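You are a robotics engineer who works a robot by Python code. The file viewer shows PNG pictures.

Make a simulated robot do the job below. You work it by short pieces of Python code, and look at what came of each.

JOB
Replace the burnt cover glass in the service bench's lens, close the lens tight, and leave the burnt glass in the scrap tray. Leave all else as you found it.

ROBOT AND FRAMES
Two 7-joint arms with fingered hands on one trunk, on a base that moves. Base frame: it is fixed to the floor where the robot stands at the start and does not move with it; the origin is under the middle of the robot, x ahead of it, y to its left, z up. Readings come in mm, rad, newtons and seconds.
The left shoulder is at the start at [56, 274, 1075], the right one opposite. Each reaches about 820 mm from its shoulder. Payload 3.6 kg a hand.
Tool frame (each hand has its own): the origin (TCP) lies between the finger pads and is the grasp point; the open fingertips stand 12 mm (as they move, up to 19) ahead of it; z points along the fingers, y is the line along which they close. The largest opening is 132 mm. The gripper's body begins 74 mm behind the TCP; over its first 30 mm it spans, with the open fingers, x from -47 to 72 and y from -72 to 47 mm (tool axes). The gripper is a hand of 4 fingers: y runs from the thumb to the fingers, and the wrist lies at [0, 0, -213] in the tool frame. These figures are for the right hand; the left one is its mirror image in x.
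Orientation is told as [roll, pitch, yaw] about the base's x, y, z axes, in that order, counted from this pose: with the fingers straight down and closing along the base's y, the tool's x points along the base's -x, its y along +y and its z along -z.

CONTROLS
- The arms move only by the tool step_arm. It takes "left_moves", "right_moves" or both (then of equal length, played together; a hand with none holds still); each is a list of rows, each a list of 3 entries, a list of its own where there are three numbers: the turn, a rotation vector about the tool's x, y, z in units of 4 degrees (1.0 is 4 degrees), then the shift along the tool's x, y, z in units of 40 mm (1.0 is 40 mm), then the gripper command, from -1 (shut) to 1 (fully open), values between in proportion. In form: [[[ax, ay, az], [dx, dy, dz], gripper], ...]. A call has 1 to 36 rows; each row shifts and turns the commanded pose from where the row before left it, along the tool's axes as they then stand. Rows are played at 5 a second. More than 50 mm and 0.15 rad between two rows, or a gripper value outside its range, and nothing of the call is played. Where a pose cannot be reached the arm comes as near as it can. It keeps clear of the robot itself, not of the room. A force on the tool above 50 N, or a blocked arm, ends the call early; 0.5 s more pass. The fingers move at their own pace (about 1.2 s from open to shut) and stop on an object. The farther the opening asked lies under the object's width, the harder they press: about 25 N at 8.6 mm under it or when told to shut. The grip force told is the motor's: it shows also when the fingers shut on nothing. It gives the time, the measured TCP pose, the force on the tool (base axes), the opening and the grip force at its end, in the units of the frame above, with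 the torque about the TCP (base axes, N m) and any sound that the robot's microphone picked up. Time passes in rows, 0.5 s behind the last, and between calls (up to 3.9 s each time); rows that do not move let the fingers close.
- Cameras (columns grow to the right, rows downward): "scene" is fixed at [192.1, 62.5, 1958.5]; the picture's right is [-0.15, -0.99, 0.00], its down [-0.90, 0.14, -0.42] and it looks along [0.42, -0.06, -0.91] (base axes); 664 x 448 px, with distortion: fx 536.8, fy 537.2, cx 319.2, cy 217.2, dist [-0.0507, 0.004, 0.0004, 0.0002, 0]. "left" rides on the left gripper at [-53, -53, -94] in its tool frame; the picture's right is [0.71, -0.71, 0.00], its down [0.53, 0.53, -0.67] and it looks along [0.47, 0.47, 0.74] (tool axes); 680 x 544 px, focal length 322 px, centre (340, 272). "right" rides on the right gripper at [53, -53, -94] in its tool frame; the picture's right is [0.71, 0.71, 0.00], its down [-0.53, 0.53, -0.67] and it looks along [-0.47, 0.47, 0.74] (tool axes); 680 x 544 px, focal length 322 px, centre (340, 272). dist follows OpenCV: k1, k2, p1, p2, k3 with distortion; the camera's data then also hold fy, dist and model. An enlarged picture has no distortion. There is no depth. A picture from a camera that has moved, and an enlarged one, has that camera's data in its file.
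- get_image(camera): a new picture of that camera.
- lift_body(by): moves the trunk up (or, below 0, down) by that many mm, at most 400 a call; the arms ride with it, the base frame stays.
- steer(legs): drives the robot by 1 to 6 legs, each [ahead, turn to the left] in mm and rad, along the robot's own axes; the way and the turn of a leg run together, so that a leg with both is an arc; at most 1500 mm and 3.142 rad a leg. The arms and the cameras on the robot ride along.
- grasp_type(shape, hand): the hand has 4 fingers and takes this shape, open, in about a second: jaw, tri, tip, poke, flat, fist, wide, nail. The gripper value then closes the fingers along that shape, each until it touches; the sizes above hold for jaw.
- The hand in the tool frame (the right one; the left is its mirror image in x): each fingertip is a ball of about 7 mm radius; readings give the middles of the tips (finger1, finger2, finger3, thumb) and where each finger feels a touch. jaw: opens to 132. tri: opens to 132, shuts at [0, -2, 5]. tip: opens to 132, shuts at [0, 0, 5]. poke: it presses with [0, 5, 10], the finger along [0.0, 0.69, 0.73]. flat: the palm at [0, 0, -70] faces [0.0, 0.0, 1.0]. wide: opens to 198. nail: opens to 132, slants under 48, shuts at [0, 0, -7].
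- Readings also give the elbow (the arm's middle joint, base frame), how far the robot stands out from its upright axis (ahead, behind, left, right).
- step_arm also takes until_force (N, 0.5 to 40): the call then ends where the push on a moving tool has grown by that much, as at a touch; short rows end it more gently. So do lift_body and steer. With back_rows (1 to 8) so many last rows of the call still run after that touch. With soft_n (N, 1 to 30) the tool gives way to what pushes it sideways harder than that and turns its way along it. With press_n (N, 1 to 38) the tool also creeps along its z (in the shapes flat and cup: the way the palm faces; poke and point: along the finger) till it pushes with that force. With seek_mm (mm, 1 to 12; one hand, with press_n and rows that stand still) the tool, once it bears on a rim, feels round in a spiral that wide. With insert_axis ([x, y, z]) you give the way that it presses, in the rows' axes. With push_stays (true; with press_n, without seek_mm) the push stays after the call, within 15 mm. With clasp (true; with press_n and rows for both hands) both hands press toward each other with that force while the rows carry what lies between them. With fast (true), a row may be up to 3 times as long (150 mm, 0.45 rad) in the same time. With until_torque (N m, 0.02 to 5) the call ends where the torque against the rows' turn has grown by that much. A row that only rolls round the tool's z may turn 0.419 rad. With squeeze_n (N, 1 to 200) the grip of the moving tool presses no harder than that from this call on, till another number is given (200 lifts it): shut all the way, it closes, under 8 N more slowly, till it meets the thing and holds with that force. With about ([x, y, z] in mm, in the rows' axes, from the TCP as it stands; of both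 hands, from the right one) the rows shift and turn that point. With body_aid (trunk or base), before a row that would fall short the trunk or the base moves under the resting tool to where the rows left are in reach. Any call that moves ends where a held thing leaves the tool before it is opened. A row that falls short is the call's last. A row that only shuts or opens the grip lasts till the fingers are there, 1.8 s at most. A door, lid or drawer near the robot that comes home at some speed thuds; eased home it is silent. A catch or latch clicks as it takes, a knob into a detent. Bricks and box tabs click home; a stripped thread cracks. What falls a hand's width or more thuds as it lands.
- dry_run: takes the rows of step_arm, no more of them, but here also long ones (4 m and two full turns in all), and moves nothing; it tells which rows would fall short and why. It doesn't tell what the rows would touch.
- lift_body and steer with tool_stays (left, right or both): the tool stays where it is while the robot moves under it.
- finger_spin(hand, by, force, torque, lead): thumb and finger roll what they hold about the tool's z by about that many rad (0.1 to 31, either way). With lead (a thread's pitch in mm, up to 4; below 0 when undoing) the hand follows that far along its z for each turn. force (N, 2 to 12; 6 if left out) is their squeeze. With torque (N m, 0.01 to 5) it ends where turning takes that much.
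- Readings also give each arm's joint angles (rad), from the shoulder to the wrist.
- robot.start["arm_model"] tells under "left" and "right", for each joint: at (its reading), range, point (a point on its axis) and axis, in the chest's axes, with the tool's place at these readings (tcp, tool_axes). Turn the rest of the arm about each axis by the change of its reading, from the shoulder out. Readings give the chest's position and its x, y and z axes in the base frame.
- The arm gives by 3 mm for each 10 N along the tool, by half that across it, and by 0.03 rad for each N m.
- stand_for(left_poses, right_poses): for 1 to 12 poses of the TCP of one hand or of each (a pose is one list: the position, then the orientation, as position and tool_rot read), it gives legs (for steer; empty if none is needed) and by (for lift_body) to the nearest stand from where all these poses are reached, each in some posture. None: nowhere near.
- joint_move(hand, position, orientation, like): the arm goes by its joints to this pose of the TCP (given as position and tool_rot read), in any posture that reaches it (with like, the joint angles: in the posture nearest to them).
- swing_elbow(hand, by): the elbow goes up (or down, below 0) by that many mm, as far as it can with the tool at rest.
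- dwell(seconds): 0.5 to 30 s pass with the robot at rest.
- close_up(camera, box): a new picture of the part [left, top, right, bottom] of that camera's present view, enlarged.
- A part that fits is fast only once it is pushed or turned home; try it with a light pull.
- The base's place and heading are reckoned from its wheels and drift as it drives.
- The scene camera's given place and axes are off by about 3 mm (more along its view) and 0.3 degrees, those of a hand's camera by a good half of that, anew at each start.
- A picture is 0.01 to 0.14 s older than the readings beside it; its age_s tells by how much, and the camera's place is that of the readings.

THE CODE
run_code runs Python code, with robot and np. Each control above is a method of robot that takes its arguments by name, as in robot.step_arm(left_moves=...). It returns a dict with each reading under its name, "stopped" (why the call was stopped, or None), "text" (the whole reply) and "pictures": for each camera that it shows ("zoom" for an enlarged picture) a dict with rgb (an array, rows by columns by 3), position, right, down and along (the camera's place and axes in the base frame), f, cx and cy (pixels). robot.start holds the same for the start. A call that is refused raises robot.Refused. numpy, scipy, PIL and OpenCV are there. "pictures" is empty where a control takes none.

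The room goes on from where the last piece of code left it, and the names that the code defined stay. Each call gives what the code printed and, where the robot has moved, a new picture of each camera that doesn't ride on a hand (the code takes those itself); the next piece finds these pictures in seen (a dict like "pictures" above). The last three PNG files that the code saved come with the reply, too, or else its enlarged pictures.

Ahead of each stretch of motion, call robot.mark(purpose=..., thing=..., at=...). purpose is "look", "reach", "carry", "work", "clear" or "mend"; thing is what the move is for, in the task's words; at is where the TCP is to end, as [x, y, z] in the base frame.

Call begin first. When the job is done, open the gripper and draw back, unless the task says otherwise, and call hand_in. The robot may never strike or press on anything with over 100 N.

Request:
begin()

```text
The code runs in /workdir/runs/start0.
time_s: 0.0
left_position: [419.1, -2.4, 1144.1]
left_tool_rot: [0.0, -0.001, 0.0]
left_wrist_force: [-1.3, -0.9, 0.9]
left_wrist_torque: [-0.02, 0.0, -0.03]
left_width: 131.9
left_grip_force: 0.0
left_shape: jaw
left_fingertips: [[-72.5, -0.7, 4.4], [0.3, 72.7, 4.9], [73.4, 0.2, 3.8], [0.1, -72.0, 4.9]]
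left_joint angles: [2.108, 0.44, -1.005, 1.15, -1.22, 2.011, -0.248]
left_elbow: [329.1, 240.2, 1226.0]
right_position: [361.5, -390.6, 1062.7]
right_tool_rot: [0.001, -0.002, -0.001]
right_wrist_force: [-0.1, 0.4, 0.5]
right_wrist_torque: [-0.01, -0.01, -0.03]
right_width: 131.8
right_grip_force: 0.1
right_shape: jaw
right_fingertips: [[72.1, -0.2, 4.5], [0.3, 72.3, 5.2], [-72.5, 0.2, 5.5], [-0.4, -73.5, 4.9]]
right_joint angles: [1.361, 1.599, -0.63, 1.937, -1.127, 2.011, 2.391]
right_elbow: [165.2, -560.8, 1141.7]
trunk travel left (down, up): [-325.0, 351.0]
robot x, y, heading: [-1.2, -2.6, 0.004]
stands out: [500.0, 260.0, 340.0, 626.0]
chest position: [17.7, 2.0, 1048.7]
chest axes: [[0.9969, 0.0, -0.0787], [0.0, 1.0, 0.0001], [0.0787, -0.0001, 0.9969]]
at 0 s; pictures: scene
```

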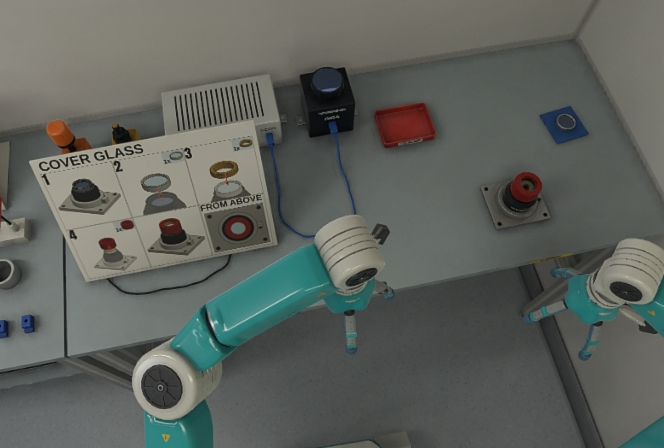

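```python
from PIL import Image
import json
print(robot.start.keys())
def save(p,name):
    Image.fromarray(np.asarray(p['rgb']).astype(np.uint8)).save(name)
r=robot.close_up(camera='scene',box=[20,110,290,292])
print(r['text']); print(r['pictures']['zoom']['rgb'].shape)
save(r['pictures']['zoom'],'board.png')
r=robot.close_up(camera='scene',box=[460,155,570,240]); save(r['pictures']['zoom'],'lens.png')
r=robot.close_up(camera='scene',box=[520,90,610,160]); save(r['pictures']['zoom'],'pad.png')
print({k:v for k,v in robot.start['pictures']['scene'].items() if k!='rgb'})
print(robot.start['arm_model'])
```

```text
dict_keys(['stopped', 'text', 'time_s', 'left_position', 'left_tool_rot', 'left_wrist_force', 'left_wrist_torque', 'left_width', 'left_grip_force', 'left_shape', 'left_fingertips', 'left_joint angles', 'left_elbow', 'right_position', 'right_tool_rot', 'right_wrist_force', 'right_wrist_torque', 'right_width', 'right_grip_force', 'right_shape', 'right_fingertips', 'right_joint angles', 'right_elbow', 'trunk travel left (down, up)', 'robot x, y, heading', 'stands out', 'chest position', 'chest axes', 'pictures', 'arm_model'])
2.41 times; it has an f, cx and cy of its own
(447, 664, 3)
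{'position': array([ 192.1,   62.5, 1958.5]), 'right': array([-0.1494, -0.9888,  0.    ]), 'down': array([-0.8968,  0.1355, -0.4211]), 'along': array([ 0.4164, -0.0629, -0.907 ]), 'f': 536.8, 'cx': 319.2, 'cy': 217.2, 'fy': 537.2, 'dist': array([-0.0507,  0.004 ,  0.0004,  0.0002,  0.    ]), 'model': 'radial', 'age_s': 0.025}
{'left': {'at': [2.10871, 0.4393, -1.00601, 1.15104, -1.21946, 2.01079, -0.24801], 'range': [[-1.15192, 2.96706], [-0.40143, 2.56563], [-2.56563, 2.56563], [0.03491, 2.51327], [-2.86234, 2.86234], [-2.00713, 2.00713], [-3.00197, 3.00197]], 'point': [[19.0, 214.6, 1.4], [36.2, 273.7, 30.5], [115.8, 272.1, 79.8], [296.3, 240.5, 202.0], [338.4, 170.6, 253.8], [375.1, -1.2, 340.4], [379.5, -1.2, 285.6]], 'axis': [[0.0003, -0.9554, -0.2955], [-0.5131, -0.2537, 0.82], [-0.85, 0.0172, -0.5265], [0.4973, -0.3033, -0.8128], [-0.1878, 0.877, -0.4422], [0.9664, 0.2455, 0.0764], [-0.0788, 0.0001, 0.9969]], 'slides': [False, False, False, False, False, False, False], 'tcp': [391.9, -1.2, 128.2], 'tool_axes': [[-0.9969, 0.0, -0.0788], [0.0, 1.0, -0.0001], [0.0788, -0.0001, -0.9969]]}, 'right': {'at': [1.36188, 1.59872, -0.63094, 1.93679, -1.12731, 2.01132, 2.39128], 'range': [[-1.15192, 2.96706], [-0.40143, 2.56563], [-2.56563, 2.56563], [0.03491, 2.51327], [-2.86234, 2.86234], [-2.00713, 2.00713], [-3.00197, 3.00197]], 'point': [[19.0, -214.5, 1.5], [38.6, -277.8, 16.7], [63.2, -365.5, 38.4], [141.7, -559.9, 106.4], [209.9, -520.7, 162.5], [323.6, -391.0, 255.3], [328.0, -391.0, 200.4]], 'axis': [[-0.0003, -0.9553, 0.2956], [-0.2065, -0.2891, -0.9347], [0.2627, -0.9366, 0.2317], [-0.6393, 0.0109, 0.7689], [0.5808, 0.6622, 0.4735], [-0.7295, 0.6815, -0.0581], [0.079, -0.0005, -0.9969]], 'slides': [False, False, False, False, False, False, False], 'tcp': [340.4, -391.1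, 43.0], 'tool_axes': [[-0.9969, -0.0005, -0.079], [-0.0005, 1.0, -0.0005], [0.079, -0.0005, -0.9969]]}}
at 0 s; pictures: board.png, lens.png, pad.png
```

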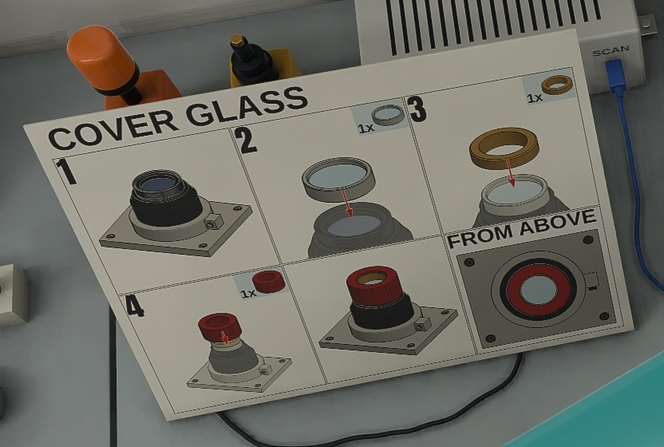

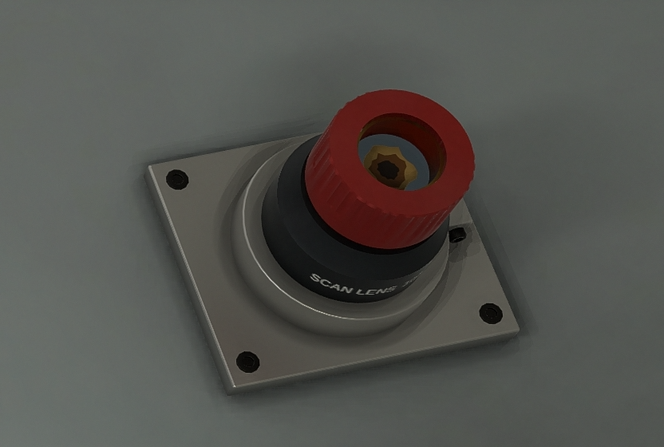

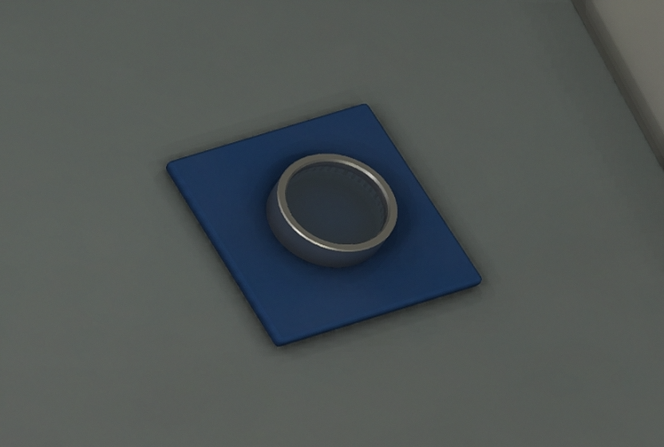

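```python
r=robot.close_up(camera='scene',box=[35,145,195,235]); save(r['pictures']['zoom'],'b1.png')
r=robot.close_up(camera='scene',box=[170,130,280,205]); save(r['pictures']['zoom'],'b2.png')
r=robot.close_up(camera='scene',box=[65,205,210,290]); save(r['pictures']['zoom'],'b3.png')
```

```text
at 0 s; pictures: b1.png, b2.png, b3.png
```

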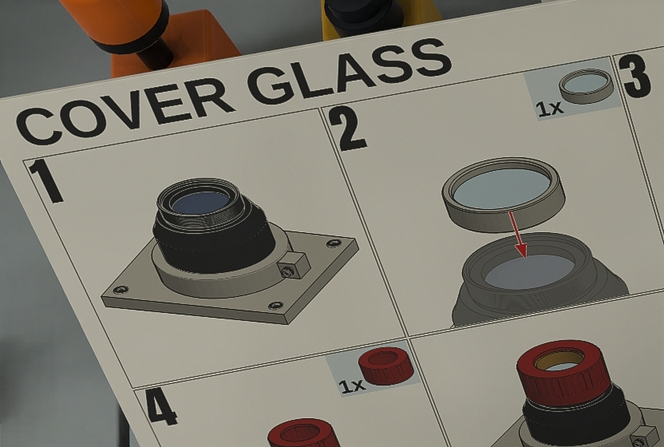

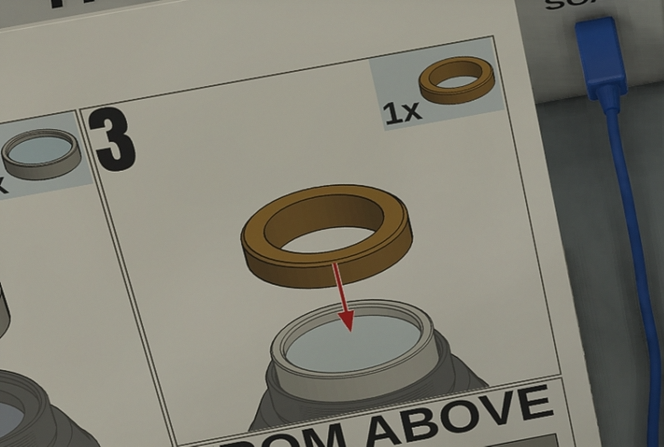

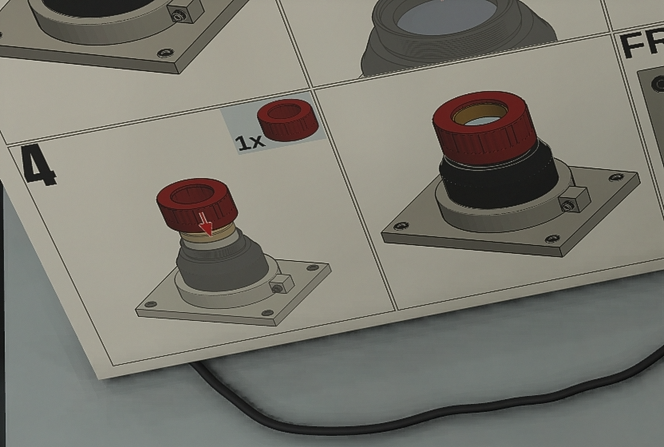

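```python
r=robot.close_up(camera='scene',box=[280,55,450,165]); save(r['pictures']['zoom'],'t1.png')
r=robot.get_image(camera='right'); save(r['pictures']['right'],'r.png'); R0=r['pictures']['right']
print({k:v for k,v in R0.items() if k!='rgb'})
r=robot.get_image(camera='left'); save(r['pictures']['left'],'l.png'); L0=r['pictures']['left']
print({k:v for k,v in L0.items() if k!='rgb'})
```

```text
{'position': array([ 306.5, -445.2, 1155.9]), 'right': array([-7.072e-01,  7.070e-01,  1.000e-04]), 'down': array([0.526 , 0.526 , 0.6683]), 'along': array([ 0.4725,  0.4727, -0.7438]), 'f': 321.6, 'cx': 340.0, 'cy': 272.0, 'age_s': 0.027}
{'position': array([ 472.2,  -54.3, 1235.6]), 'right': array([-0.707 , -0.7073,  0.    ]), 'down': array([-0.526 ,  0.5258,  0.6684]), 'along': array([-0.4728,  0.4726, -0.7438]), 'f': 321.6, 'cx': 340.0, 'cy': 272.0, 'age_s': 0.029}
at 0 s; pictures: t1.png, r.png, l.png
```

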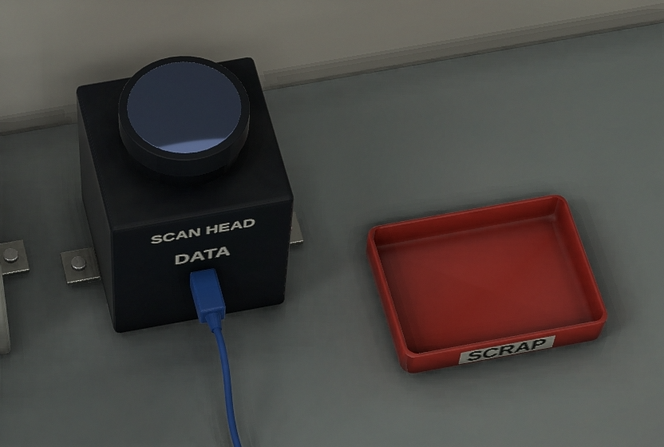

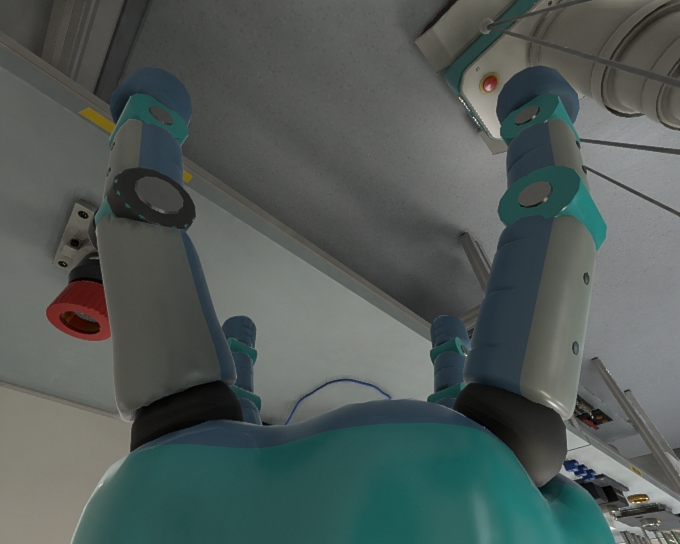

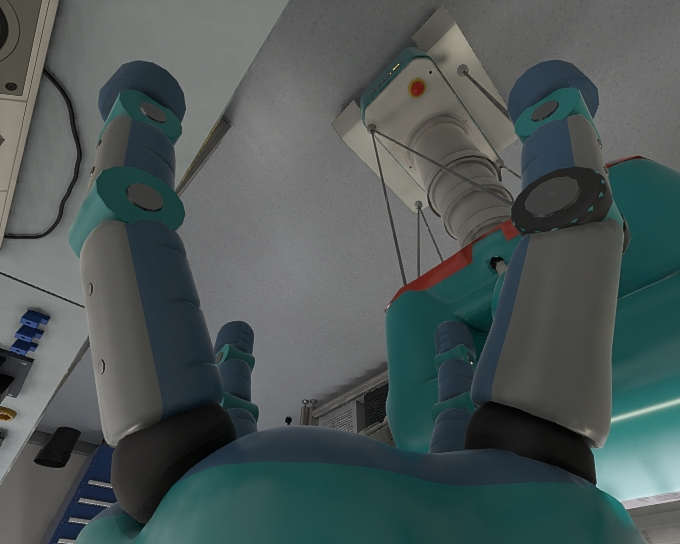

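```python
import cv2
from scipy.spatial.transform import Rotation as Rot
from scipy.optimize import least_squares
def ray(p,u,v):
    fx=p['f']; fy=p.get('fy',fx)
    if p.get('dist') is not None and np.any(p.get('dist')):
        K=np.array([[fx,0,p['cx']],[0,fy,p['cy']],[0,0,1.]])
        xy=cv2.undistortPoints(np.array([[[u,v]]],float),K,np.array(p['dist'],float))[0,0]
    else: xy=[(u-p['cx'])/fx,(v-p['cy'])/fy]
    d=xy[0]*np.array(p['right'])+xy[1]*np.array(p['down'])+np.array(p['along'])
    return np.array(p['position'],float),d/np.linalg.norm(d)
def proj(p,X):
    X=np.atleast_2d(X)-np.array(p['position'])
    z=X@np.array(p['along']); x=X@np.array(p['right'])/z; y=X@np.array(p['down'])/z
    if p.get('dist') is not None and np.any(p.get('dist')):
        k1,k2,p1,p2,k3=p['dist']; r2=x*x+y*y; k=1+k1*r2+k2*r2**2+k3*r2**3
        x,y=x*k+2*p1*x*y+p2*(r2+2*x*x), y*k+p1*(r2+2*y*y)+2*p2*x*y
    return np.stack([p['f']*x+p['cx'],p.get('fy',p['f'])*y+p['cy']],-1)
def onz(p,u,v,z):
    o,d=ray(p,u,v); return o+d*(z-o[2])/d[2]
def tri(obs):
    A=np.zeros((3,3));b=np.zeros(3);rs=[]
    for p,u,v in obs:
        o,d=ray(p,u,v);M=np.eye(3)-np.outer(d,d);A+=M;b+=M@o;rs.append((o,M))
    X=np.linalg.solve(A,b)
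    return X,[round(float(np.linalg.norm(M@(X-o))),2) for o,M in rs]
def zoom(cam,box,name=None):
    r=robot.close_up(camera=cam,box=[int(b) for b in box]); p=r['pictures']['zoom']
    if name: save(p,name)
    return p
def info(p): return {k:v for k,v in p.items() if k!='rgb'}
ZR0=zoom('right',[10,190,200,345],'zr.png'); print(info(ZR0),ZR0['rgb'].shape)
ZS_lens=zoom('scene',[460,155,570,240],'lens.png'); print(info(ZS_lens))
ZS_pad=zoom('scene',[520,90,610,160])
ZS_tray=zoom('scene',[355,85,455,160],'tray.png')
S0=robot.get_image(camera='scene')['pictures']['scene']
```

```text
{'position': array([ 306.5, -445.2, 1155.9]), 'right': array([-7.072e-01,  7.070e-01,  1.000e-04]), 'down': array([0.526 , 0.526 , 0.6683]), 'along': array([ 0.4725,  0.4727, -0.7438]), 'f': 1128.6, 'cx': 1164.8, 'cy': 287.8, 'age_s': 0.027} (544, 680, 3)
{'position': array([ 192.1,   62.5, 1958.5]), 'right': array([-0.1494, -0.9888,  0.    ]), 'down': array([-0.8968,  0.1355, -0.4211]), 'along': array([ 0.4164, -0.0629, -0.907 ]), 'f': 2794.1, 'cx': -696.2, 'cy': 327.3, 'age_s': 0.025}
at 0 s; pictures: zr.png, lens.png, tray.png
```

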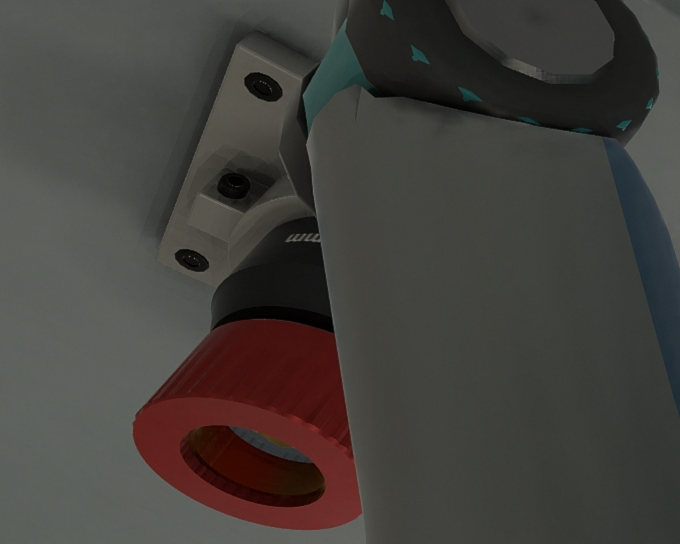

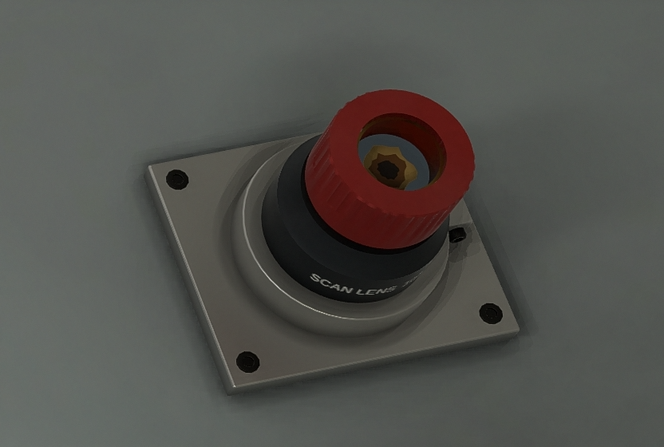

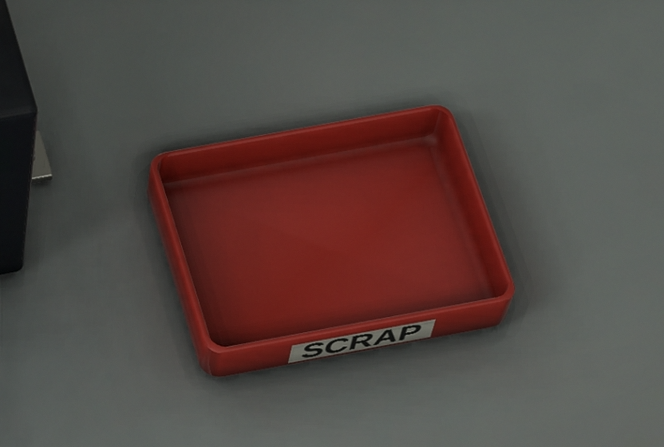

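```python
print('cap top',tri([(ZS_lens,402,151),(ZR0,254,465)]))
print('screw near right',tri([(ZS_lens,490,313),(ZR0,263,87)]))
print('clamp screw',tri([(ZS_lens,457,235),(ZR0,234,184)]))
X,_=tri([(ZS_lens,490,313),(ZR0,263,87)])
zp=X[2]
for uv in [(177,179),(248,361),(490,313)]: print(onz(ZS_lens,*uv,zp))
print(onz(ZR0,191,259,zp),onz(ZR0,263,87,zp))
```

```text
cap top (array([ 659.27038214, -454.02743438,  959.43682147]), [5.21, 5.21])
screw near right (array([ 616.5763195 , -509.82120471,  876.96034368]), [5.17, 5.17])
clamp screw (array([ 651.28539189, -503.46494596,  884.60321994]), [5.42, 5.42])
[ 702.2862087  -400.98244087  876.96034368]
[ 613.17309466 -406.37242065  876.96034368]
[ 619.48764044 -515.26800377  876.96034368]
[ 698.4674261  -500.46069846  876.96034368] [ 611.69631754 -505.27246501  876.96034368]
at 0 s; pictures: none, as the robot has not moved
```

```python
np.set_printoptions(precision=1,suppress=True,linewidth=160)
zt=868
for n,uv in dict(backright=(577,39),rightedge=(663,190),front1=(660,246),front2=(525,264),front3=(400,288),front4=(66,357),back2=(300,85),
  head=(330,130),board=(277,246),cable=(355,215)).items(): print(n,onz(S0,*uv,zt))
for uv in [(167,163),(367,103),(483,282),(279,347)]: print('pad',onz(ZS_pad,*uv,zt+2))
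print('glass',onz(ZS_pad,338,202,zt+14),[onz(ZS_pad,*uv,zt+14) for uv in [(278,196),(398,210)]])
for uv in [(152,155),(447,104),(515,298),(210,353)]: print('tray',onz(ZS_tray,*uv,zt+22))
print('cap',[onz(ZS_lens,*uv,959.4) for uv in [(330,145),(475,160),(359,148),(446,155)]])
for uv in [(522,268),(585,447),(552,345),(380,434),(408,432)]: print('floor',onz(S0,*uv,0))
im=Image.fromarray(S0['rgb']).resize((1328,896),Image.LANCZOS); im.save('s.png')
zoom('scene',[440,220,664,448],'s2.png');
```

```text
backright [1113.7 -781.5  868. ]
rightedge [ 642.1 -820.4  868. ]
front1 [ 509.5 -754.   868. ]
front2 [ 515.6 -437.7  868. ]
front3 [ 504.2 -157.4  868. ]
front4 [461.1 540.5 868. ]
back2 [1065.6  -20.2  868. ]
head [919.3 -73.9 868. ]
board [637.9  88.5 868. ]
cable [686.1 -93.4 868. ]
pad [ 886.5 -595.1  870. ]
pad [ 902.4 -683.3  870. ]
pad [ 814.4 -698.3  870. ]
pad [ 797.7 -610.1  870. ]
glass [ 851.3 -647.6  882. ] [array([ 857.4, -625.5,  882. ]), array([ 844.2, -669.3,  882. ])]
tray [ 943.8 -187.4  890. ]
tray [ 950.7 -312.9  890. ]
tray [ 853.7 -317.8  890. ]
tray [ 846.5 -191.8  890. ]
cap [array([ 669.2, -431.5,  959.4]), array([ 653.8, -487.6,  959.4]), array([ 666.1, -442.8,  959.4]), array([ 657.8, -476.7,  959.4])]
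floor [ 759.  -819.1    0. ]
floor [ 100.6 -842.    -0. ]
floor [ 454.2 -839.3    0. ]
floor [ 254.5 -156.7    0. ]
floor [ 246.  -252.6    0. ]
at 0 s; pictures: s.png, s2.png
```

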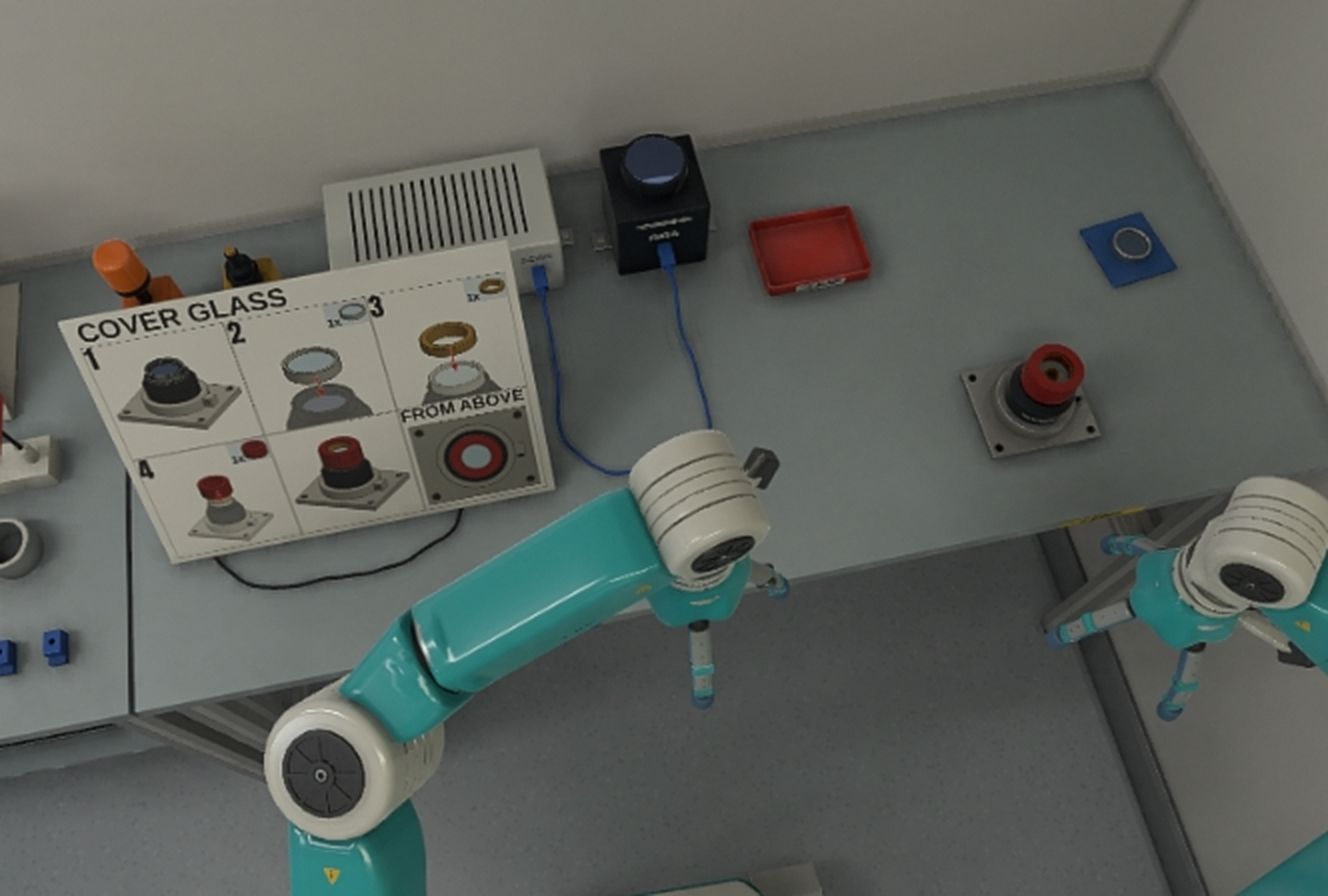

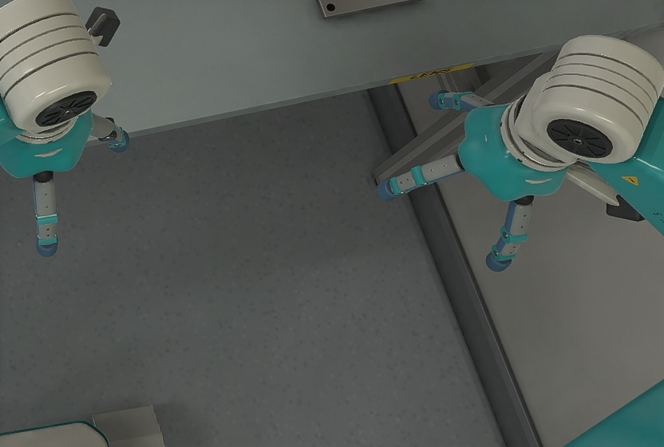

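```python
P=[[657,-452,945],[657,-452,1030],[848,-645,878],[848,-645,960],[897,-250,880],[897,-250,950]]
for yaw in [0,1.57,-1.57]:
    r=robot.stand_for(right_poses=[p+[0,0,yaw] for p in P]); print(r['text'] if isinstance(r,dict) else r)
r=robot.stand_for(right_poses=[p+[0,0,0] for p in P[:4]],left_poses=[p+[0,0,0] for p in P[4:]]); print(r)
r=robot.stand_for(right_poses=[p+[0,0,0] for p in P[:4]],left_poses=[p+[0,0,0] for p in P[:2]+P[4:]]); print(r)
```

```text
legs: [[0.0, -0.464], [335.4, 0.0], [0.0, 0.726]]
by: 0.0
legs: [[0.0, -0.464], [335.4, 0.0], [0.0, 0.726]]
by: 0.0
legs: [[0.0, -0.464], [335.4, 0.0], [0.0, 0.726]]
by: 0.0
{'stopped': None, 'text': 'legs: [[0.0, -0.876], [585.8, 0.0], [0.0, 0.876]]\nby: 0.0', 'legs': [[0.0, -0.876], [585.8, 0.0], [0.0, 0.876]], 'by': 0.0, 'pictures': {}}
{'stopped': None, 'text': 'legs: [[0.0, -0.876], [585.8, 0.0], [0.0, 0.876]]\nby: 0.0', 'legs': [[0.0, -0.876], [585.8, 0.0], [0.0, 0.876]], 'by': 0.0, 'pictures': {}}
at 0 s; pictures: scene
```

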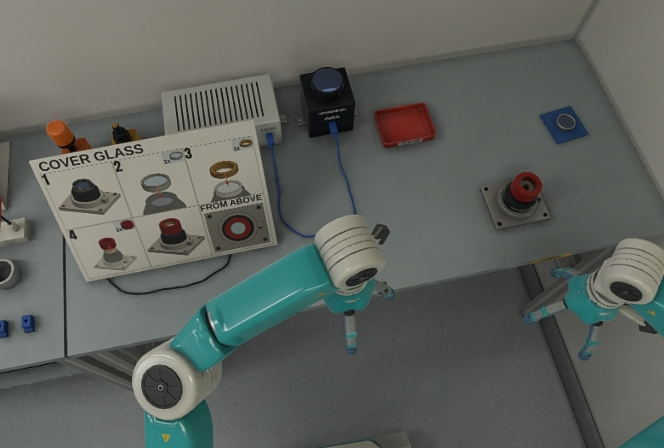

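```python
AM=robot.start['arm_model']
def fk(q,side='right'):
    m=AM[side]; T=np.eye(4); pts=[]
    for i in range(7):
        a=np.array(m['axis'][i]);a/=np.linalg.norm(a);p=np.array(m['point'][i])
        pts.append(T[:3,:3]@p+T[:3,3])
        R=Rot.from_rotvec(a*(q[i]-m['at'][i])).as_matrix()
        Ti=np.eye(4);Ti[:3,:3]=R;Ti[:3,3]=p-R@p;T=T@Ti
    return T[:3,:3]@np.array(m['tcp'])+T[:3,3],T[:3,:3]@np.array(m['tool_axes']).T,np.array(pts)
R0m=np.diag([-1.,1,-1])
def Rtool(rpy): return Rot.from_euler('xyz',rpy).as_matrix()@R0m
CA0=np.array(robot.start['chest axes']).T; CP0=np.array(robot.start['chest position'])
p,R,pts=fk(robot.start['right_joint angles']); print(CA0@p+CP0, (CA0@pts.T).T+CP0)
def ik(pos,Rt,stand,lift,q0,side='right',w=0.5):
    Rb=Rot.from_euler('z',stand[2]).as_matrix(); CA=Rb@CA0; CP=Rb@CP0+np.array([stand[0],stand[1],lift])
    lo,hi=np.array(AM[side]['range']).T
    q0=np.clip(q0,lo+1e-3,hi-1e-3)
    def f(q):
        p,R,_=fk(q,side)
        return np.r_[CA@p+CP-pos,200*Rot.from_matrix(CA@R@Rt.T).as_rotvec(),w*(q-q0)[:6]]
    s=least_squares(f,q0,bounds=(lo,hi)); p,R,pts=fk(s.x,side)
    return s.x,np.linalg.norm(s.fun[:6]),CA@pts[3]+CP
q0=np.array(robot.start['right_joint angles'])
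for stand,lift in [((300,-150,.26),0),((280,-120,.2),0),((280,-120,.2),100),((300,-110,.1),100),((330,-90,0),100)]:
    print(stand,lift)
    for p in P:
        q,e,el=ik(np.array(p,float),Rtool([0,0,0.5]),stand,lift,q0)
        print('  ',p,np.round(q,2).tolist(),round(e,1),el)
# board
BL=onz(S0,86,282,872);BR=onz(S0,277,246,872);print(BL,BR,np.linalg.norm(BL-BR))
for z in range(960,1140,20):
    TL=onz(S0,29,161,z);TR=onz(S0,254,120,z);print(z,TL,TR,round(np.linalg.norm(TL-TR)))
```

```text
[ 360.4 -389.1 1064.7] [[  36.8 -212.5 1048.7]
 [  57.5 -275.8 1062.3]
 [  83.7 -363.5 1081.9]
 [ 167.2 -558.  1143.5]
 [ 239.6 -518.8 1194.1]
 [ 360.3 -389.1 1277.7]
 [ 360.4 -389.1 1222.6]]
(300, -150, 0.26) 0
   [657, -452, 945] [1.2, 2.04, -0.89, 2.46, -1.13, 1.45, 2.11] 0.0 [ 487.6 -685.7 1179.7]
   [657, -452, 1030] [1.33, 2.0, -0.71, 2.31, -0.93, 1.73, 2.12] 0.0 [ 495.8 -683.9 1179.8]
   [848, -645, 878] [0.89, 1.75, -0.93, 1.44, -1.34, 1.46, 1.29] 0.0 [ 561.7 -679.4 1116.5]
   [848, -645, 960] [1.05, 1.76, -0.86, 1.37, -1.35, 1.69, 1.28] 0.0 [ 563.1 -675.  1131.7]
   [897, -250, 880] [1.38, 0.89, -1.01, 1.41, -1.65, 1.72, 2.12] 0.0 [ 729.3 -482.2 1051.7]
   [897, -250, 950] [1.5, 0.9, -0.98, 1.36, -1.58, 1.84, 2.11] 0.0 [ 730.6 -474.6 1087.6]
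(280, -120, 0.2) 0
   [657, -452, 945] [1.13, 1.95, -0.85, 2.32, -1.18, 1.5, 1.99] 0.0 [ 461.6 -665.2 1167.8]
   [657, -452, 1030] [1.27, 1.9, -0.69, 2.18, -1.02, 1.78, 2.01] 0.0 [ 471.9 -662.  1169.4]
   [848, -645, 878] [1.0, 1.54, -0.89, 1.18, -1.48, 1.59, 1.16] 0.0 [ 558.6 -643.1 1084. ]
   [848, -645, 960] [1.18, 1.55, -0.87, 1.11, -1.52, 1.79, 1.14] 0.0 [ 565.9 -634.8 1109. ]
   [897, -250, 880] [1.43, 0.82, -1.04, 1.24, -1.66, 1.71, 1.96] 0.0 [ 695.4 -454.3 1055.7]
   [897, -250, 950] [1.55, 0.83, -1.01, 1.19, -1.61, 1.82, 1.95] 0.0 [ 696.3 -446.2 1092.3]
(280, -120, 0.2) 100
   [657, -452, 945] [0.9, 1.87, -0.96, 2.38, -1.46, 1.26, 2.07] 0.0 [ 483.1 -667.6 1241.8]
   [657, -452, 1030] [1.11, 1.95, -0.88, 2.34, -1.21, 1.46, 2.0] 0.0 [ 463.  -665.6 1265.9]
   [848, -645, 878] [0.84, 1.45, -0.92, 1.16, -1.5, 1.38, 1.16] 0.0 [ 563.4 -641.1 1143.7]
   [848, -645, 960] [0.96, 1.53, -0.89, 1.19, -1.48, 1.54, 1.17] 0.0 [ 558.6 -643.7 1177.8]
   [897, -250, 880] [1.28, 0.76, -1.09, 1.21, -1.75, 1.54, 1.95] 0.0 [ 690.6 -452.5 1105.8]
   [897, -250, 950] [1.38, 0.81, -1.05, 1.24, -1.69, 1.66, 1.96] 0.0 [ 694.3 -455.4 1140.5]
(300, -110, 0.1) 100
   [657, -452, 945] [0.88, 1.72, -0.86, 2.35, -1.49, 1.37, 2.07] 0.0 [ 478.9 -673.5 1212.6]
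   [657, -452, 1030] [1.07, 1.8, -0.77, 2.31, -1.25, 1.54, 2.02] 0.0 [ 466.8 -670.2 1242.3]
   [848, -645, 878] [0.94, 1.33, -0.94, 1.12, -1.58, 1.43, 1.14] 0.0 [ 561.5 -636.5 1131.3]
   [848, -645, 960] [1.06, 1.41, -0.91, 1.15, -1.55, 1.59, 1.15] 0.0 [ 558.7 -639.6 1165.9]
   [897, -250, 880] [1.33, 0.65, -1.12, 1.17, -1.76, 1.55, 1.92] 0.0 [ 685.4 -447.  1105.7]
   [897, -250, 950] [1.43, 0.7, -1.08, 1.2, -1.69, 1.66, 1.94] 0.0 [ 689.3 -450.4 1141.2]
(330, -90, 0) 100
   [657, -452, 945] [0.89, 1.65, -0.83, 2.35, -1.51, 1.43, 2.02] 0.0 [ 467.4 -667.  1197.9]
   [657, -452, 1030] [1.07, 1.72, -0.73, 2.31, -1.27, 1.59, 1.99] 0.0 [ 459.6 -663.2 1229.5]
   [848, -645, 878] [1.01, 1.25, -0.96, 1.09, -1.62, 1.46, 1.1] 0.0 [ 561.3 -624.6 1125. ]
   [848, -645, 960] [1.13, 1.32, -0.93, 1.12, -1.59, 1.62, 1.11] 0.0 [ 559.3 -628.1 1160.4]
   [897, -250, 880] [1.34, 0.6, -1.13, 1.21, -1.77, 1.55, 1.92] 0.0 [ 684.7 -446.4 1104. ]
   [897, -250, 950] [1.44, 0.64, -1.09, 1.24, -1.69, 1.66, 1.94] 0.0 [ 688.8 -449.8 1140.2]
[614.7 502.1 872. ] [636.3  88.4 872. ] 414.2974344400242
960 [879.9 602.  960. ] [910.1 102.1 960. ] 501
980 [866.1 591.2 980. ] [895.8 101.3 980. ] 491
1000 [ 852.4  580.4 1000. ] [ 881.4  100.5 1000. ] 481
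1020 [ 838.6  569.6 1020. ] [ 867.    99.7 1020. ] 471
1040 [ 824.8  558.8 1040. ] [ 852.6   98.9 1040. ] 461
1060 [ 811.  548. 1060.] [ 838.2   98.1 1060. ] 451
1080 [ 797.2  537.2 1080. ] [ 823.8   97.3 1080. ] 441
1100 [ 783.5  526.4 1100. ] [ 809.5   96.5 1100. ] 431
1120 [ 769.7  515.6 1120. ] [ 795.1   95.8 1120. ] 421
at 0 s; pictures: none, as the robot has not moved
```

```python
def arc(s,L,t,n=30):
    out=[];x,y,h=s
    for i in range(n):
        x+=L/n*np.cos(h+t/n/2);y+=L/n*np.sin(h+t/n/2);h+=t/n;out.append((x,y,h))
    return out
s0=(-1.2,-2.6,0.004); goal=np.array([290,-115,0.15])
def path(v):
    a=arc(s0,v[0],v[1]); return a+arc(a[-1],v[2],v[3])
s=least_squares(lambda v: np.r_[(np.array(path(v)[-1])-goal)*[1,1,300], v[0]/abs(v[1])-v[2]/abs(v[3])],[160,-.8,170,.95])
legs=[[s.x[0],s.x[1]],[s.x[2],s.x[3]]];print(np.round(legs,3).tolist())
for n,pt in dict(relbow=(165,-561),rhand=(362,-390),lhand=(419,-2),lelbow=(329,240),baseFR=(260,-260),baseRL=(-260,260)).items():
    tr=np.array([[x+np.cos(h)*pt[0]-np.sin(h)*pt[1],y+np.sin(h)*pt[0]+np.cos(h)*pt[1]] for x,y,h in path(s.x)])
    print(n,tr.min(0),tr.max(0),tr[-1])
```

```text
[[148.463, -0.823], [174.791, 0.969]]
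relbow [-166.  -696.1] [ 537.  -563.4] [ 537. -645.]
rhand [  93.5 -612.2] [ 706.2 -401. ] [ 706.2 -446.5]
lhand [ 415.9 -367.3] [704.6 -14.5] [704.6 -54.4]
lelbow [ 338.3 -136.3] [597.4 229.6] [579.4 171.5]
baseFR [ 118.8 -448. ] [ 585.9 -268.7] [ 585.9 -333.2]
baseRL [-250.1  103.2] [143.7 328.4] [ -5.9 103.2]
at 0 s; pictures: none, as the robot has not moved
```

```python
robot.mark(purpose='reach',thing='lens cap',at=[706,-446,1062])
st=robot.steer(legs=[[148.5,-0.823],[174.8,0.969]]); print(st['text'])
R1=robot.get_image(camera='right')['pictures']['right']; save(R1,'r.png'); print(info(R1))
```

```text
time_s: 5.7
left_position: [700.5, -69.1, 1142.3]
left_tool_rot: [-0.001, 0.001, 0.141]
left_wrist_force: [-0.9, -0.5, -0.5]
left_wrist_torque: [0.0, 0.03, 0.04]
left_width: 131.9
left_grip_force: 0.0
left_shape: jaw
left_fingertips: [[-72.5, -0.7, 4.4], [0.3, 72.7, 4.9], [73.4, 0.2, 3.8], [0.1, -72.0, 4.9]]
left_joint angles: [2.108, 0.438, -1.007, 1.15, -1.22, 2.011, -0.248]
left_elbow: [573.8, 156.2, 1227.1]
right_position: [696.9, -463.1, 1062.0]
right_tool_rot: [0.002, 0.003, 0.141]
right_wrist_force: [-1.0, 0.2, 0.1]
right_wrist_torque: [0.02, -0.02, 0.05]
right_width: 131.8
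right_grip_force: 0.0
right_shape: jaw
right_fingertips: [[72.1, -0.2, 4.5], [0.3, 72.3, 5.2], [-72.5, 0.2, 5.5], [-0.4, -73.5, 4.9]]
right_joint angles: [1.361, 1.597, -0.632, 1.936, -1.126, 2.012, 2.393]
right_elbow: [527.7, -656.5, 1142.0]
trunk travel left (down, up): [-325.0, 351.0]
robot x, y, heading: [282.9, -128.4, 0.142]
stands out: [500.0, 260.0, 340.0, 626.0]
chest position: [301.8, -123.5, 1047.4]
chest axes: [[0.9872, 0.1384, -0.0786], [-0.1389, 0.9903, 0.0], [0.0778, 0.0109, 0.9969]]
{'position': array([ 650.9, -524.2, 1153.5]), 'right': array([-0.8,  0.6,  0. ]), 'down': array([0.5, 0.6, 0.7]), 'along': array([ 0.4,  0.5, -0.7]), 'f': 321.6, 'cx': 340.0, 'cy': 272.0, 'age_s': 0.044}
at 6 s; pictures: scene, r.png
```

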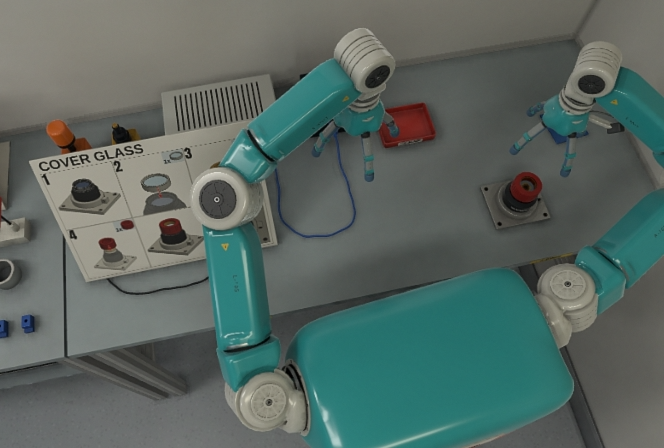

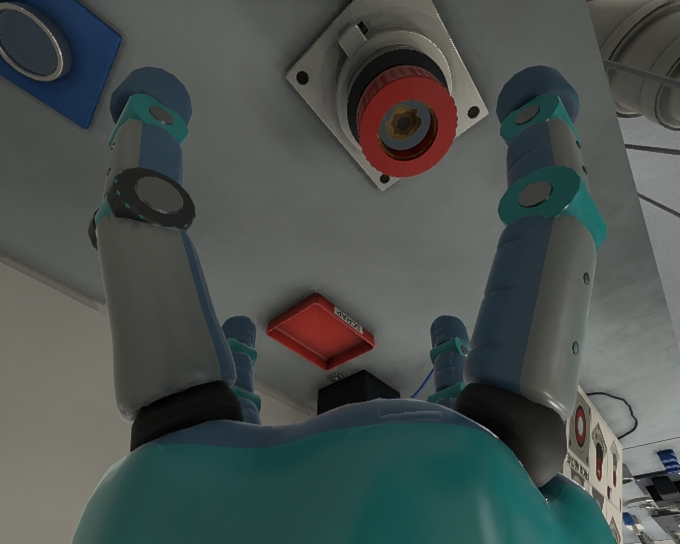

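```python
np.set_printoptions(precision=3,suppress=True,linewidth=160)
print(info(R1))
Z1_lens=zoom('right',[265,0,515,200],'z1.png')
Z1_cap=zoom('right',[325,50,485,185])
Z1_pad=zoom('right',[0,0,165,132],'z2.png')
Z1_tray=zoom('right',[255,280,385,384],'z3.png')
print(info(Z1_lens))
```

```text
{'position': array([ 650.9, -524.2, 1153.5]), 'right': array([-0.798,  0.603,  0.002]), 'down': array([0.451, 0.595, 0.666]), 'along': array([ 0.4  ,  0.532, -0.746]), 'f': 321.6, 'cx': 340.0, 'cy': 272.0, 'age_s': 0.044}
{'position': array([ 650.9, -524.2, 1153.5]), 'right': array([-0.798,  0.603,  0.002]), 'down': array([0.451, 0.595, 0.666]), 'along': array([ 0.4  ,  0.532, -0.746]), 'f': 874.7, 'cx': 204.0, 'cy': 739.8, 'age_s': 0.044}
at 6 s; pictures: z1.png, z2.png, z3.png
```

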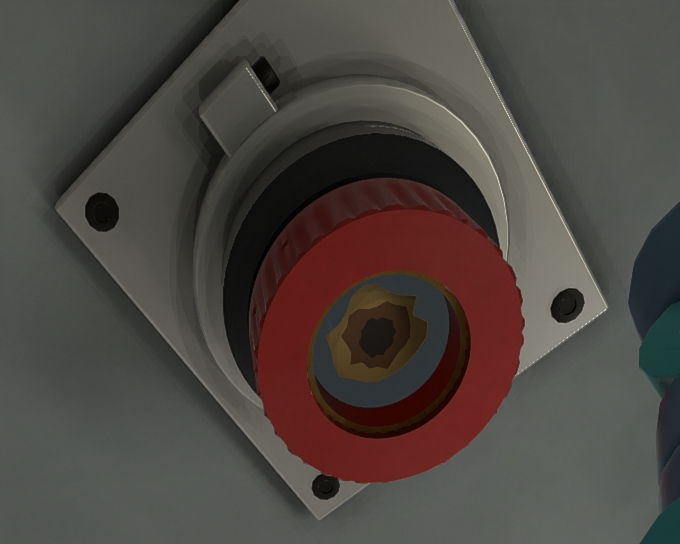

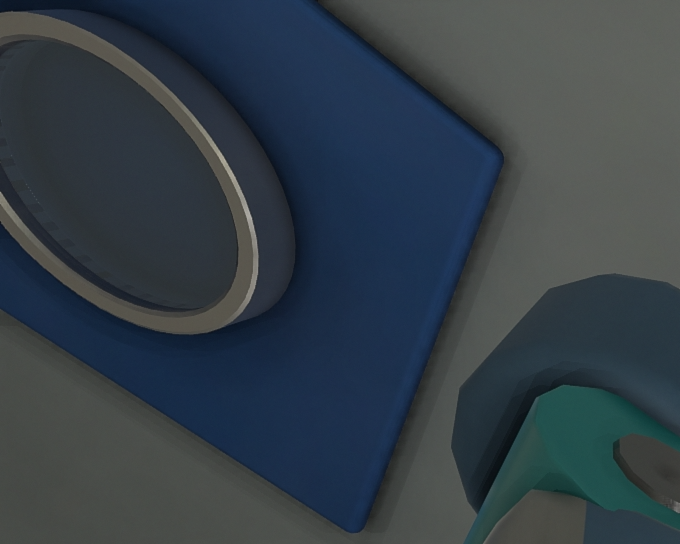

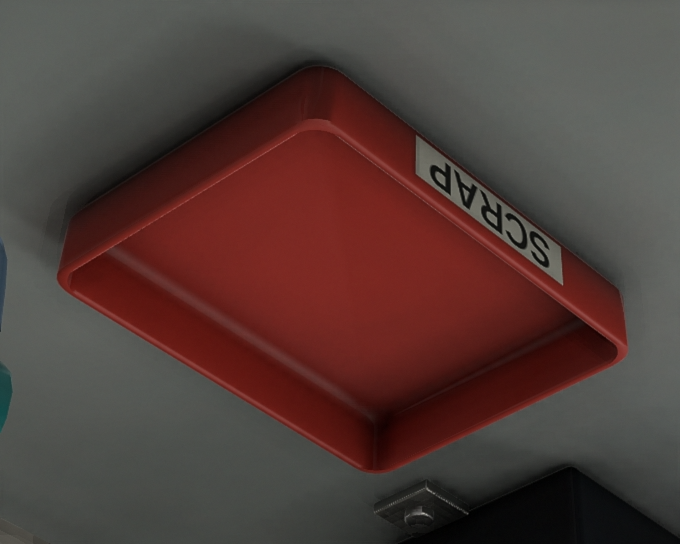

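```python
print('screw FR',tri([(ZR0,191,259),(Z1_lens,102,212)]))
print('screw FL',tri([(ZS_lens,177,179),(Z1_lens,326,486)]))
print('screw NL',tri([(ZS_lens,248,361),(Z1_lens,567,305)]))
print('cap',tri([(ZR0,254,465),(Z1_lens,389,354)]), tri([(ZS_lens,402,151),(Z1_lens,389,354)]))
def circfit(P):
    P=np.asarray(P);A=np.c_[2*P[:,:2],np.ones(len(P))];s=np.linalg.lstsq(A,(P[:,:2]**2).sum(1),rcond=None)[0]
    r=np.sqrt(s[2]+s[0]**2+s[1]**2);return s[:2],r,np.std(np.linalg.norm(P[:,:2]-s[:2],axis=1))
def circ(p,pts,z): return circfit([onz(p,u,v,z) for u,v in pts])
inner=[(308,375),(320,325),(355,282),(400,270),(445,286),(470,335),(455,390),(415,427),(372,438),(330,421)]
outer=[(258,360),(275,298),(320,238),(400,209),(470,228),(515,285),(523,335),(505,398),(450,460),(370,483),(300,462),(266,415)]
for z in [950,955,960,965]:
    print(z,circ(Z1_lens,inner,z),circ(Z1_lens,outer,z), circ(ZS_lens,[(330,143),(345,105),(390,90),(440,106),(468,140),(474,170),(460,202),(415,215),(365,198),(338,170)],z))
for z in [870,877,884]:
    A=np.array([onz(Z1_lens,*uv,z) for uv in [(102,212),(326,486),(567,305)]]);B=np.array([onz(ZS_lens,*uv,z) for uv in [(177,179),(248,361),(490,313)]])
    print(z,A[:,:2].tolist(),np.linalg.norm(A[0]-A[1]),np.linalg.norm(A[2]-A[1]),(A[0]+A[2])/2,'|',np.linalg.norm(B[2]-B[1]),np.linalg.norm(B[0]-B[1]),(B[0]+B[2])/2)
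```

```text
screw FR (array([ 704.68 , -500.186,  872.878]), [1.15, 1.15])
screw FL (array([ 696.966, -397.342,  885.894]), [1.06, 1.06])
screw NL (array([ 611.29 , -402.893,  883.97 ]), [0.95, 0.95])
cap (array([ 656.971, -449.594,  957.179]), [0.4, 0.4]) (array([ 656.872, -454.035,  970.213]), [0.25, 0.25])
950 (array([ 657.999, -445.651]), np.float64(18.016448120841268), np.float64(0.25922322409669024)) (array([ 658.166, -445.344]), np.float64(29.518750959340558), np.float64(0.25290899168925307)) (array([ 666.172, -464.519]), np.float64(29.125848211807437), np.float64(0.5568552605096638))
955 (array([ 657.825, -447.581]), np.float64(17.573783547862163), np.float64(0.2528541031115241)) (array([ 657.988, -447.282]), np.float64(28.79347452298674), np.float64(0.24669501154944587)) (array([ 663.821, -461.907]), np.float64(28.981446386258263), np.float64(0.5540944510872274))
960 (array([ 657.65 , -449.511]), np.float64(17.131118974866556), np.float64(0.24648498212640202)) (array([ 657.809, -449.219]), np.float64(28.06819808663085), np.float64(0.24048103140965602)) (array([ 661.471, -459.294]), np.float64(28.837044560725314), np.float64(0.5513336416647446))
965 (array([ 657.476, -451.441]), np.float64(16.688454401858365), np.float64(0.24011586114117384)) (array([ 657.631, -451.157]), np.float64(27.34292165031157), np.float64(0.23426705126991418)) (array([ 659.121, -456.681]), np.float64(28.692642735184997), np.float64(0.5485728322422955))
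870 [[705.5274167504272, -498.8008801282229], [698.6311490168293, -390.30688975486476], [610.0697736212924, -396.0452579180926]] 108.71294520795485 88.74709055020321 [ 657.799 -447.423  870.   ] | 109.78049511845865 89.85051424067454 [ 663.904 -461.476  870.   ]
877 [[704.1785916454784, -499.428018890489], [697.4526021275249, -393.61289247696686], [611.0779273590383, -399.2095725373989]] 106.02867495590658 86.55580436377832 [ 657.628 -449.319  877.   ] | 109.07451122702147 89.27269742883742 [ 660.87  -458.106  877.   ]
884 [[702.8297665405296, -500.0551576527551], [696.2740552382204, -396.91889519906897], [612.0860810967841, -402.3738871567053]] 103.34440470385832 84.36451817735355 [ 657.458 -451.215  884.   ] | 108.36852733558452 88.69488061700018 [ 657.836 -454.737  884.   ]
at 6 s; pictures: none, as the robot has not moved
```

```python
from scipy.interpolate import PchipInterpolator
RCT=np.array([[.70711,.70711,0],[-.52595,.52595,-.6684],[-.47263,.47263,.7438]]).T
CT=np.array([53.,-53,-94])
def campose(p):
    Rc=np.array([p['right'],p['down'],p['along']]).T
    R=Rot.from_matrix(Rc@RCT.T).as_matrix(); return np.array(p['position'])-R@CT,R
def rpy(R): return Rot.from_matrix(R@R0m).as_euler('xyz')
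for p in (R0,R1): a,b=campose(p);print(a,rpy(b))
def G(w): return float(np.clip(2*w/132-1,-1,1))
LOG=[]
class S: pass
S.pos,S.R=campose(R1); S.yaw=rpy(S.R)[2]; S.g=1.0
def sync(st=None):
    p=robot.get_image(camera='right')['pictures']['right']
    S.pic=p; S.pos,S.R=campose(p); y=rpy(S.R)[2]; S.yaw+= (y-S.yaw+np.pi)%(2*np.pi)-np.pi
    if st is not None: LOG.append((S.pos.copy(),S.R.copy(),st))
def show(st):
    print('t',st['time_s'],'stopped:',st['stopped'],'| cam-pose',S.pos.round(2),rpy(S.R).round(4),'yaw',round(S.yaw,3))
    for l in st['text'].split('\n'):
        if not l.startswith(('left_','trunk','robot x','stands','chest','time_s','right_shape')): print('   ',l)
def rows_from(poses,grips,p0=None,Ra=None):
    p0=S.pos if p0 is None else p0; Ra=S.R if Ra is None else Ra; rows=[]
    for (p,R),g in zip(poses,grips):
        rv=Rot.from_matrix(Ra.T@R).as_rotvec(); d=Ra.T@(p-p0)
        rows.append([(rv/np.radians(4)).tolist(),(d/40).tolist(),float(g)]); p0,Ra=p,R
    return rows
def plan(wps,v=32,w=0.135,ease=0.22,nmin=3):
    # wps: (x,y,z,yaw,grip); smooth monotone spline with eased ends
    W=np.array([[*S.pos,S.yaw,S.g]]+[list(x) for x in wps],float)
    seg=np.maximum(np.maximum(np.linalg.norm(np.diff(W[:,:3],axis=0),axis=1)/v,np.abs(np.diff(W[:,3]))/w),1e-3)
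    u=np.r_[0,np.cumsum(seg)]; f=PchipInterpolator(u,W); uu=np.linspace(0,u[-1],600); D=f(uu)
    c=np.r_[0,np.cumsum(np.maximum(np.linalg.norm(np.diff(D[:,:3],axis=0),axis=1)/v,np.abs(np.diff(D[:,3]))/w)+1e-9)]
    n=max(nmin,int(np.ceil(c[-1]+2))); 
    sp=np.minimum(1,np.minimum(np.arange(1,n+1)/2.5,np.arange(n,0,-1)/3.0)); 
    while c[-1]/sp.sum()>1.0:
        n+=1; sp=np.minimum(1,np.minimum(np.arange(1,n+1)/2.5,np.arange(n,0,-1)/3.0))
    s=np.cumsum(sp)/sp.sum(); Q=f(np.interp(s*c[-1],c,uu))
    e0=rpy(S.R)[:2]
    poses=[(q[:3],Rtool([e0[0]*(1-k),e0[1]*(1-k),q[3]])) for q,k in zip(Q,s)]
    return rows_from(poses,np.clip(Q[:,4],-1,1)),Q
def run(rows,yaw=None,**kw):
    st=robot.step_arm(right_moves=rows,**kw); S.g=rows[-1][2]
    if yaw is not None: S.yaw=yaw
    sync(st); S.st=st; show(st); return st
def go(wps,v=32,w=0.135,**kw):
    rows,Q=plan(wps,v,w); print(len(rows),'rows'); return run(rows,yaw=Q[-1,3],**kw)
LC=np.array([658.0,-446.6])
rows,Q=plan([(*LC,985,-0.3,G(100))],v=25); print(Q)
print(robot.dry_run(right_moves=rows+[[[0,0,0],[0,0,1],0.5]]+[[[0,0,-5],[0,0,0],0.5]]*16)['text'])
```

```text
[ 359.482 -392.192 1061.894] [0. 0. 0.]
[ 695.736 -464.561 1059.229] [-0.001  0.004  0.138]
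[[ 692.142 -462.85  1052.16     0.097    0.954]
 [ 684.954 -459.429 1038.021    0.013    0.861]
 [ 675.969 -455.153 1020.347   -0.091    0.746]
 [ 666.985 -450.876 1002.674   -0.196    0.631]
 [ 660.995 -448.025  990.891   -0.265    0.554]
 [ 658.    -446.6    985.      -0.3      0.515]]
every row is in reach
right fingertips at the last pose, as now bent (base frame): [[619.0, -385.0, 944.0], [718.0, -406.0, 944.0], [697.0, -506.0, 944.0], [597.0, -485.0, 944.0]]
at 6 s; pictures: scene
```

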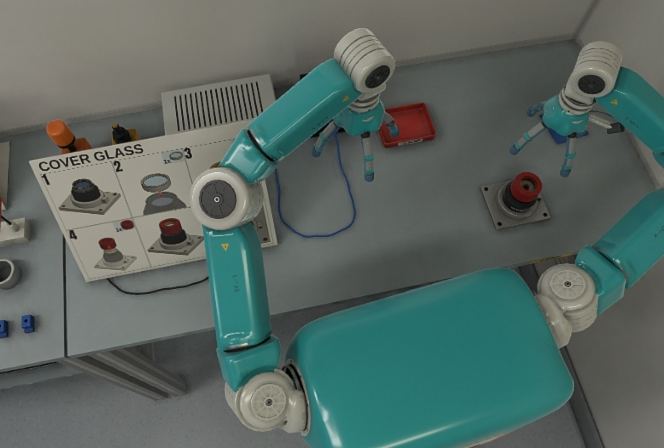

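```python
robot.mark(purpose='reach',thing='lens cap',at=[658,-447,946])
st=go([(*LC,985,-0.3,G(100))],v=25)
R2=S.pic; save(R2,'r.png')
def zoomat(X,half,name=None,cam='right',p=None):
    p=S.pic if p is None else p
    u,v=proj(p,np.array(X,float))[0]; h=half*0.8
    u=np.clip(u,half,680-half); v=np.clip(v,h,544-h)
    return zoom(cam,[round(u-half),round(v-h),round(u+half),round(v+h)],name)
Z2=zoomat([*LC,945],110,'z.png')
```

```text
6 rows
t 8.1 stopped: None | cam-pose [ 657.26 -445.89  988.2 ] [ 0.002  0.002 -0.296] yaw -0.297
    right_position: [658.3, -445.4, 988.7]
    right_tool_rot: [0.001, 0.001, -0.296]
    right_wrist_force: [-0.4, 0.6, 0.4]
    right_wrist_torque: [0.02, -0.01, 0.05]
    right_width: 98.5
    right_grip_force: 0.1
    right_fingertips: [[56.7, 0.1, 4.0], [-0.2, 56.5, 5.2], [-56.8, 0.2, 5.0], [-0.2, -56.5, 5.2]]
    right_joint angles: [1.309, 1.754, -0.794, 2.229, -1.117, 1.712, 2.889]
    right_elbow: [485.8, -674.0, 1151.4]
    right joints allow a turn about the tool's z of: [0.0, -5.934]
at 8 s; pictures: scene, r.png, z.png
```

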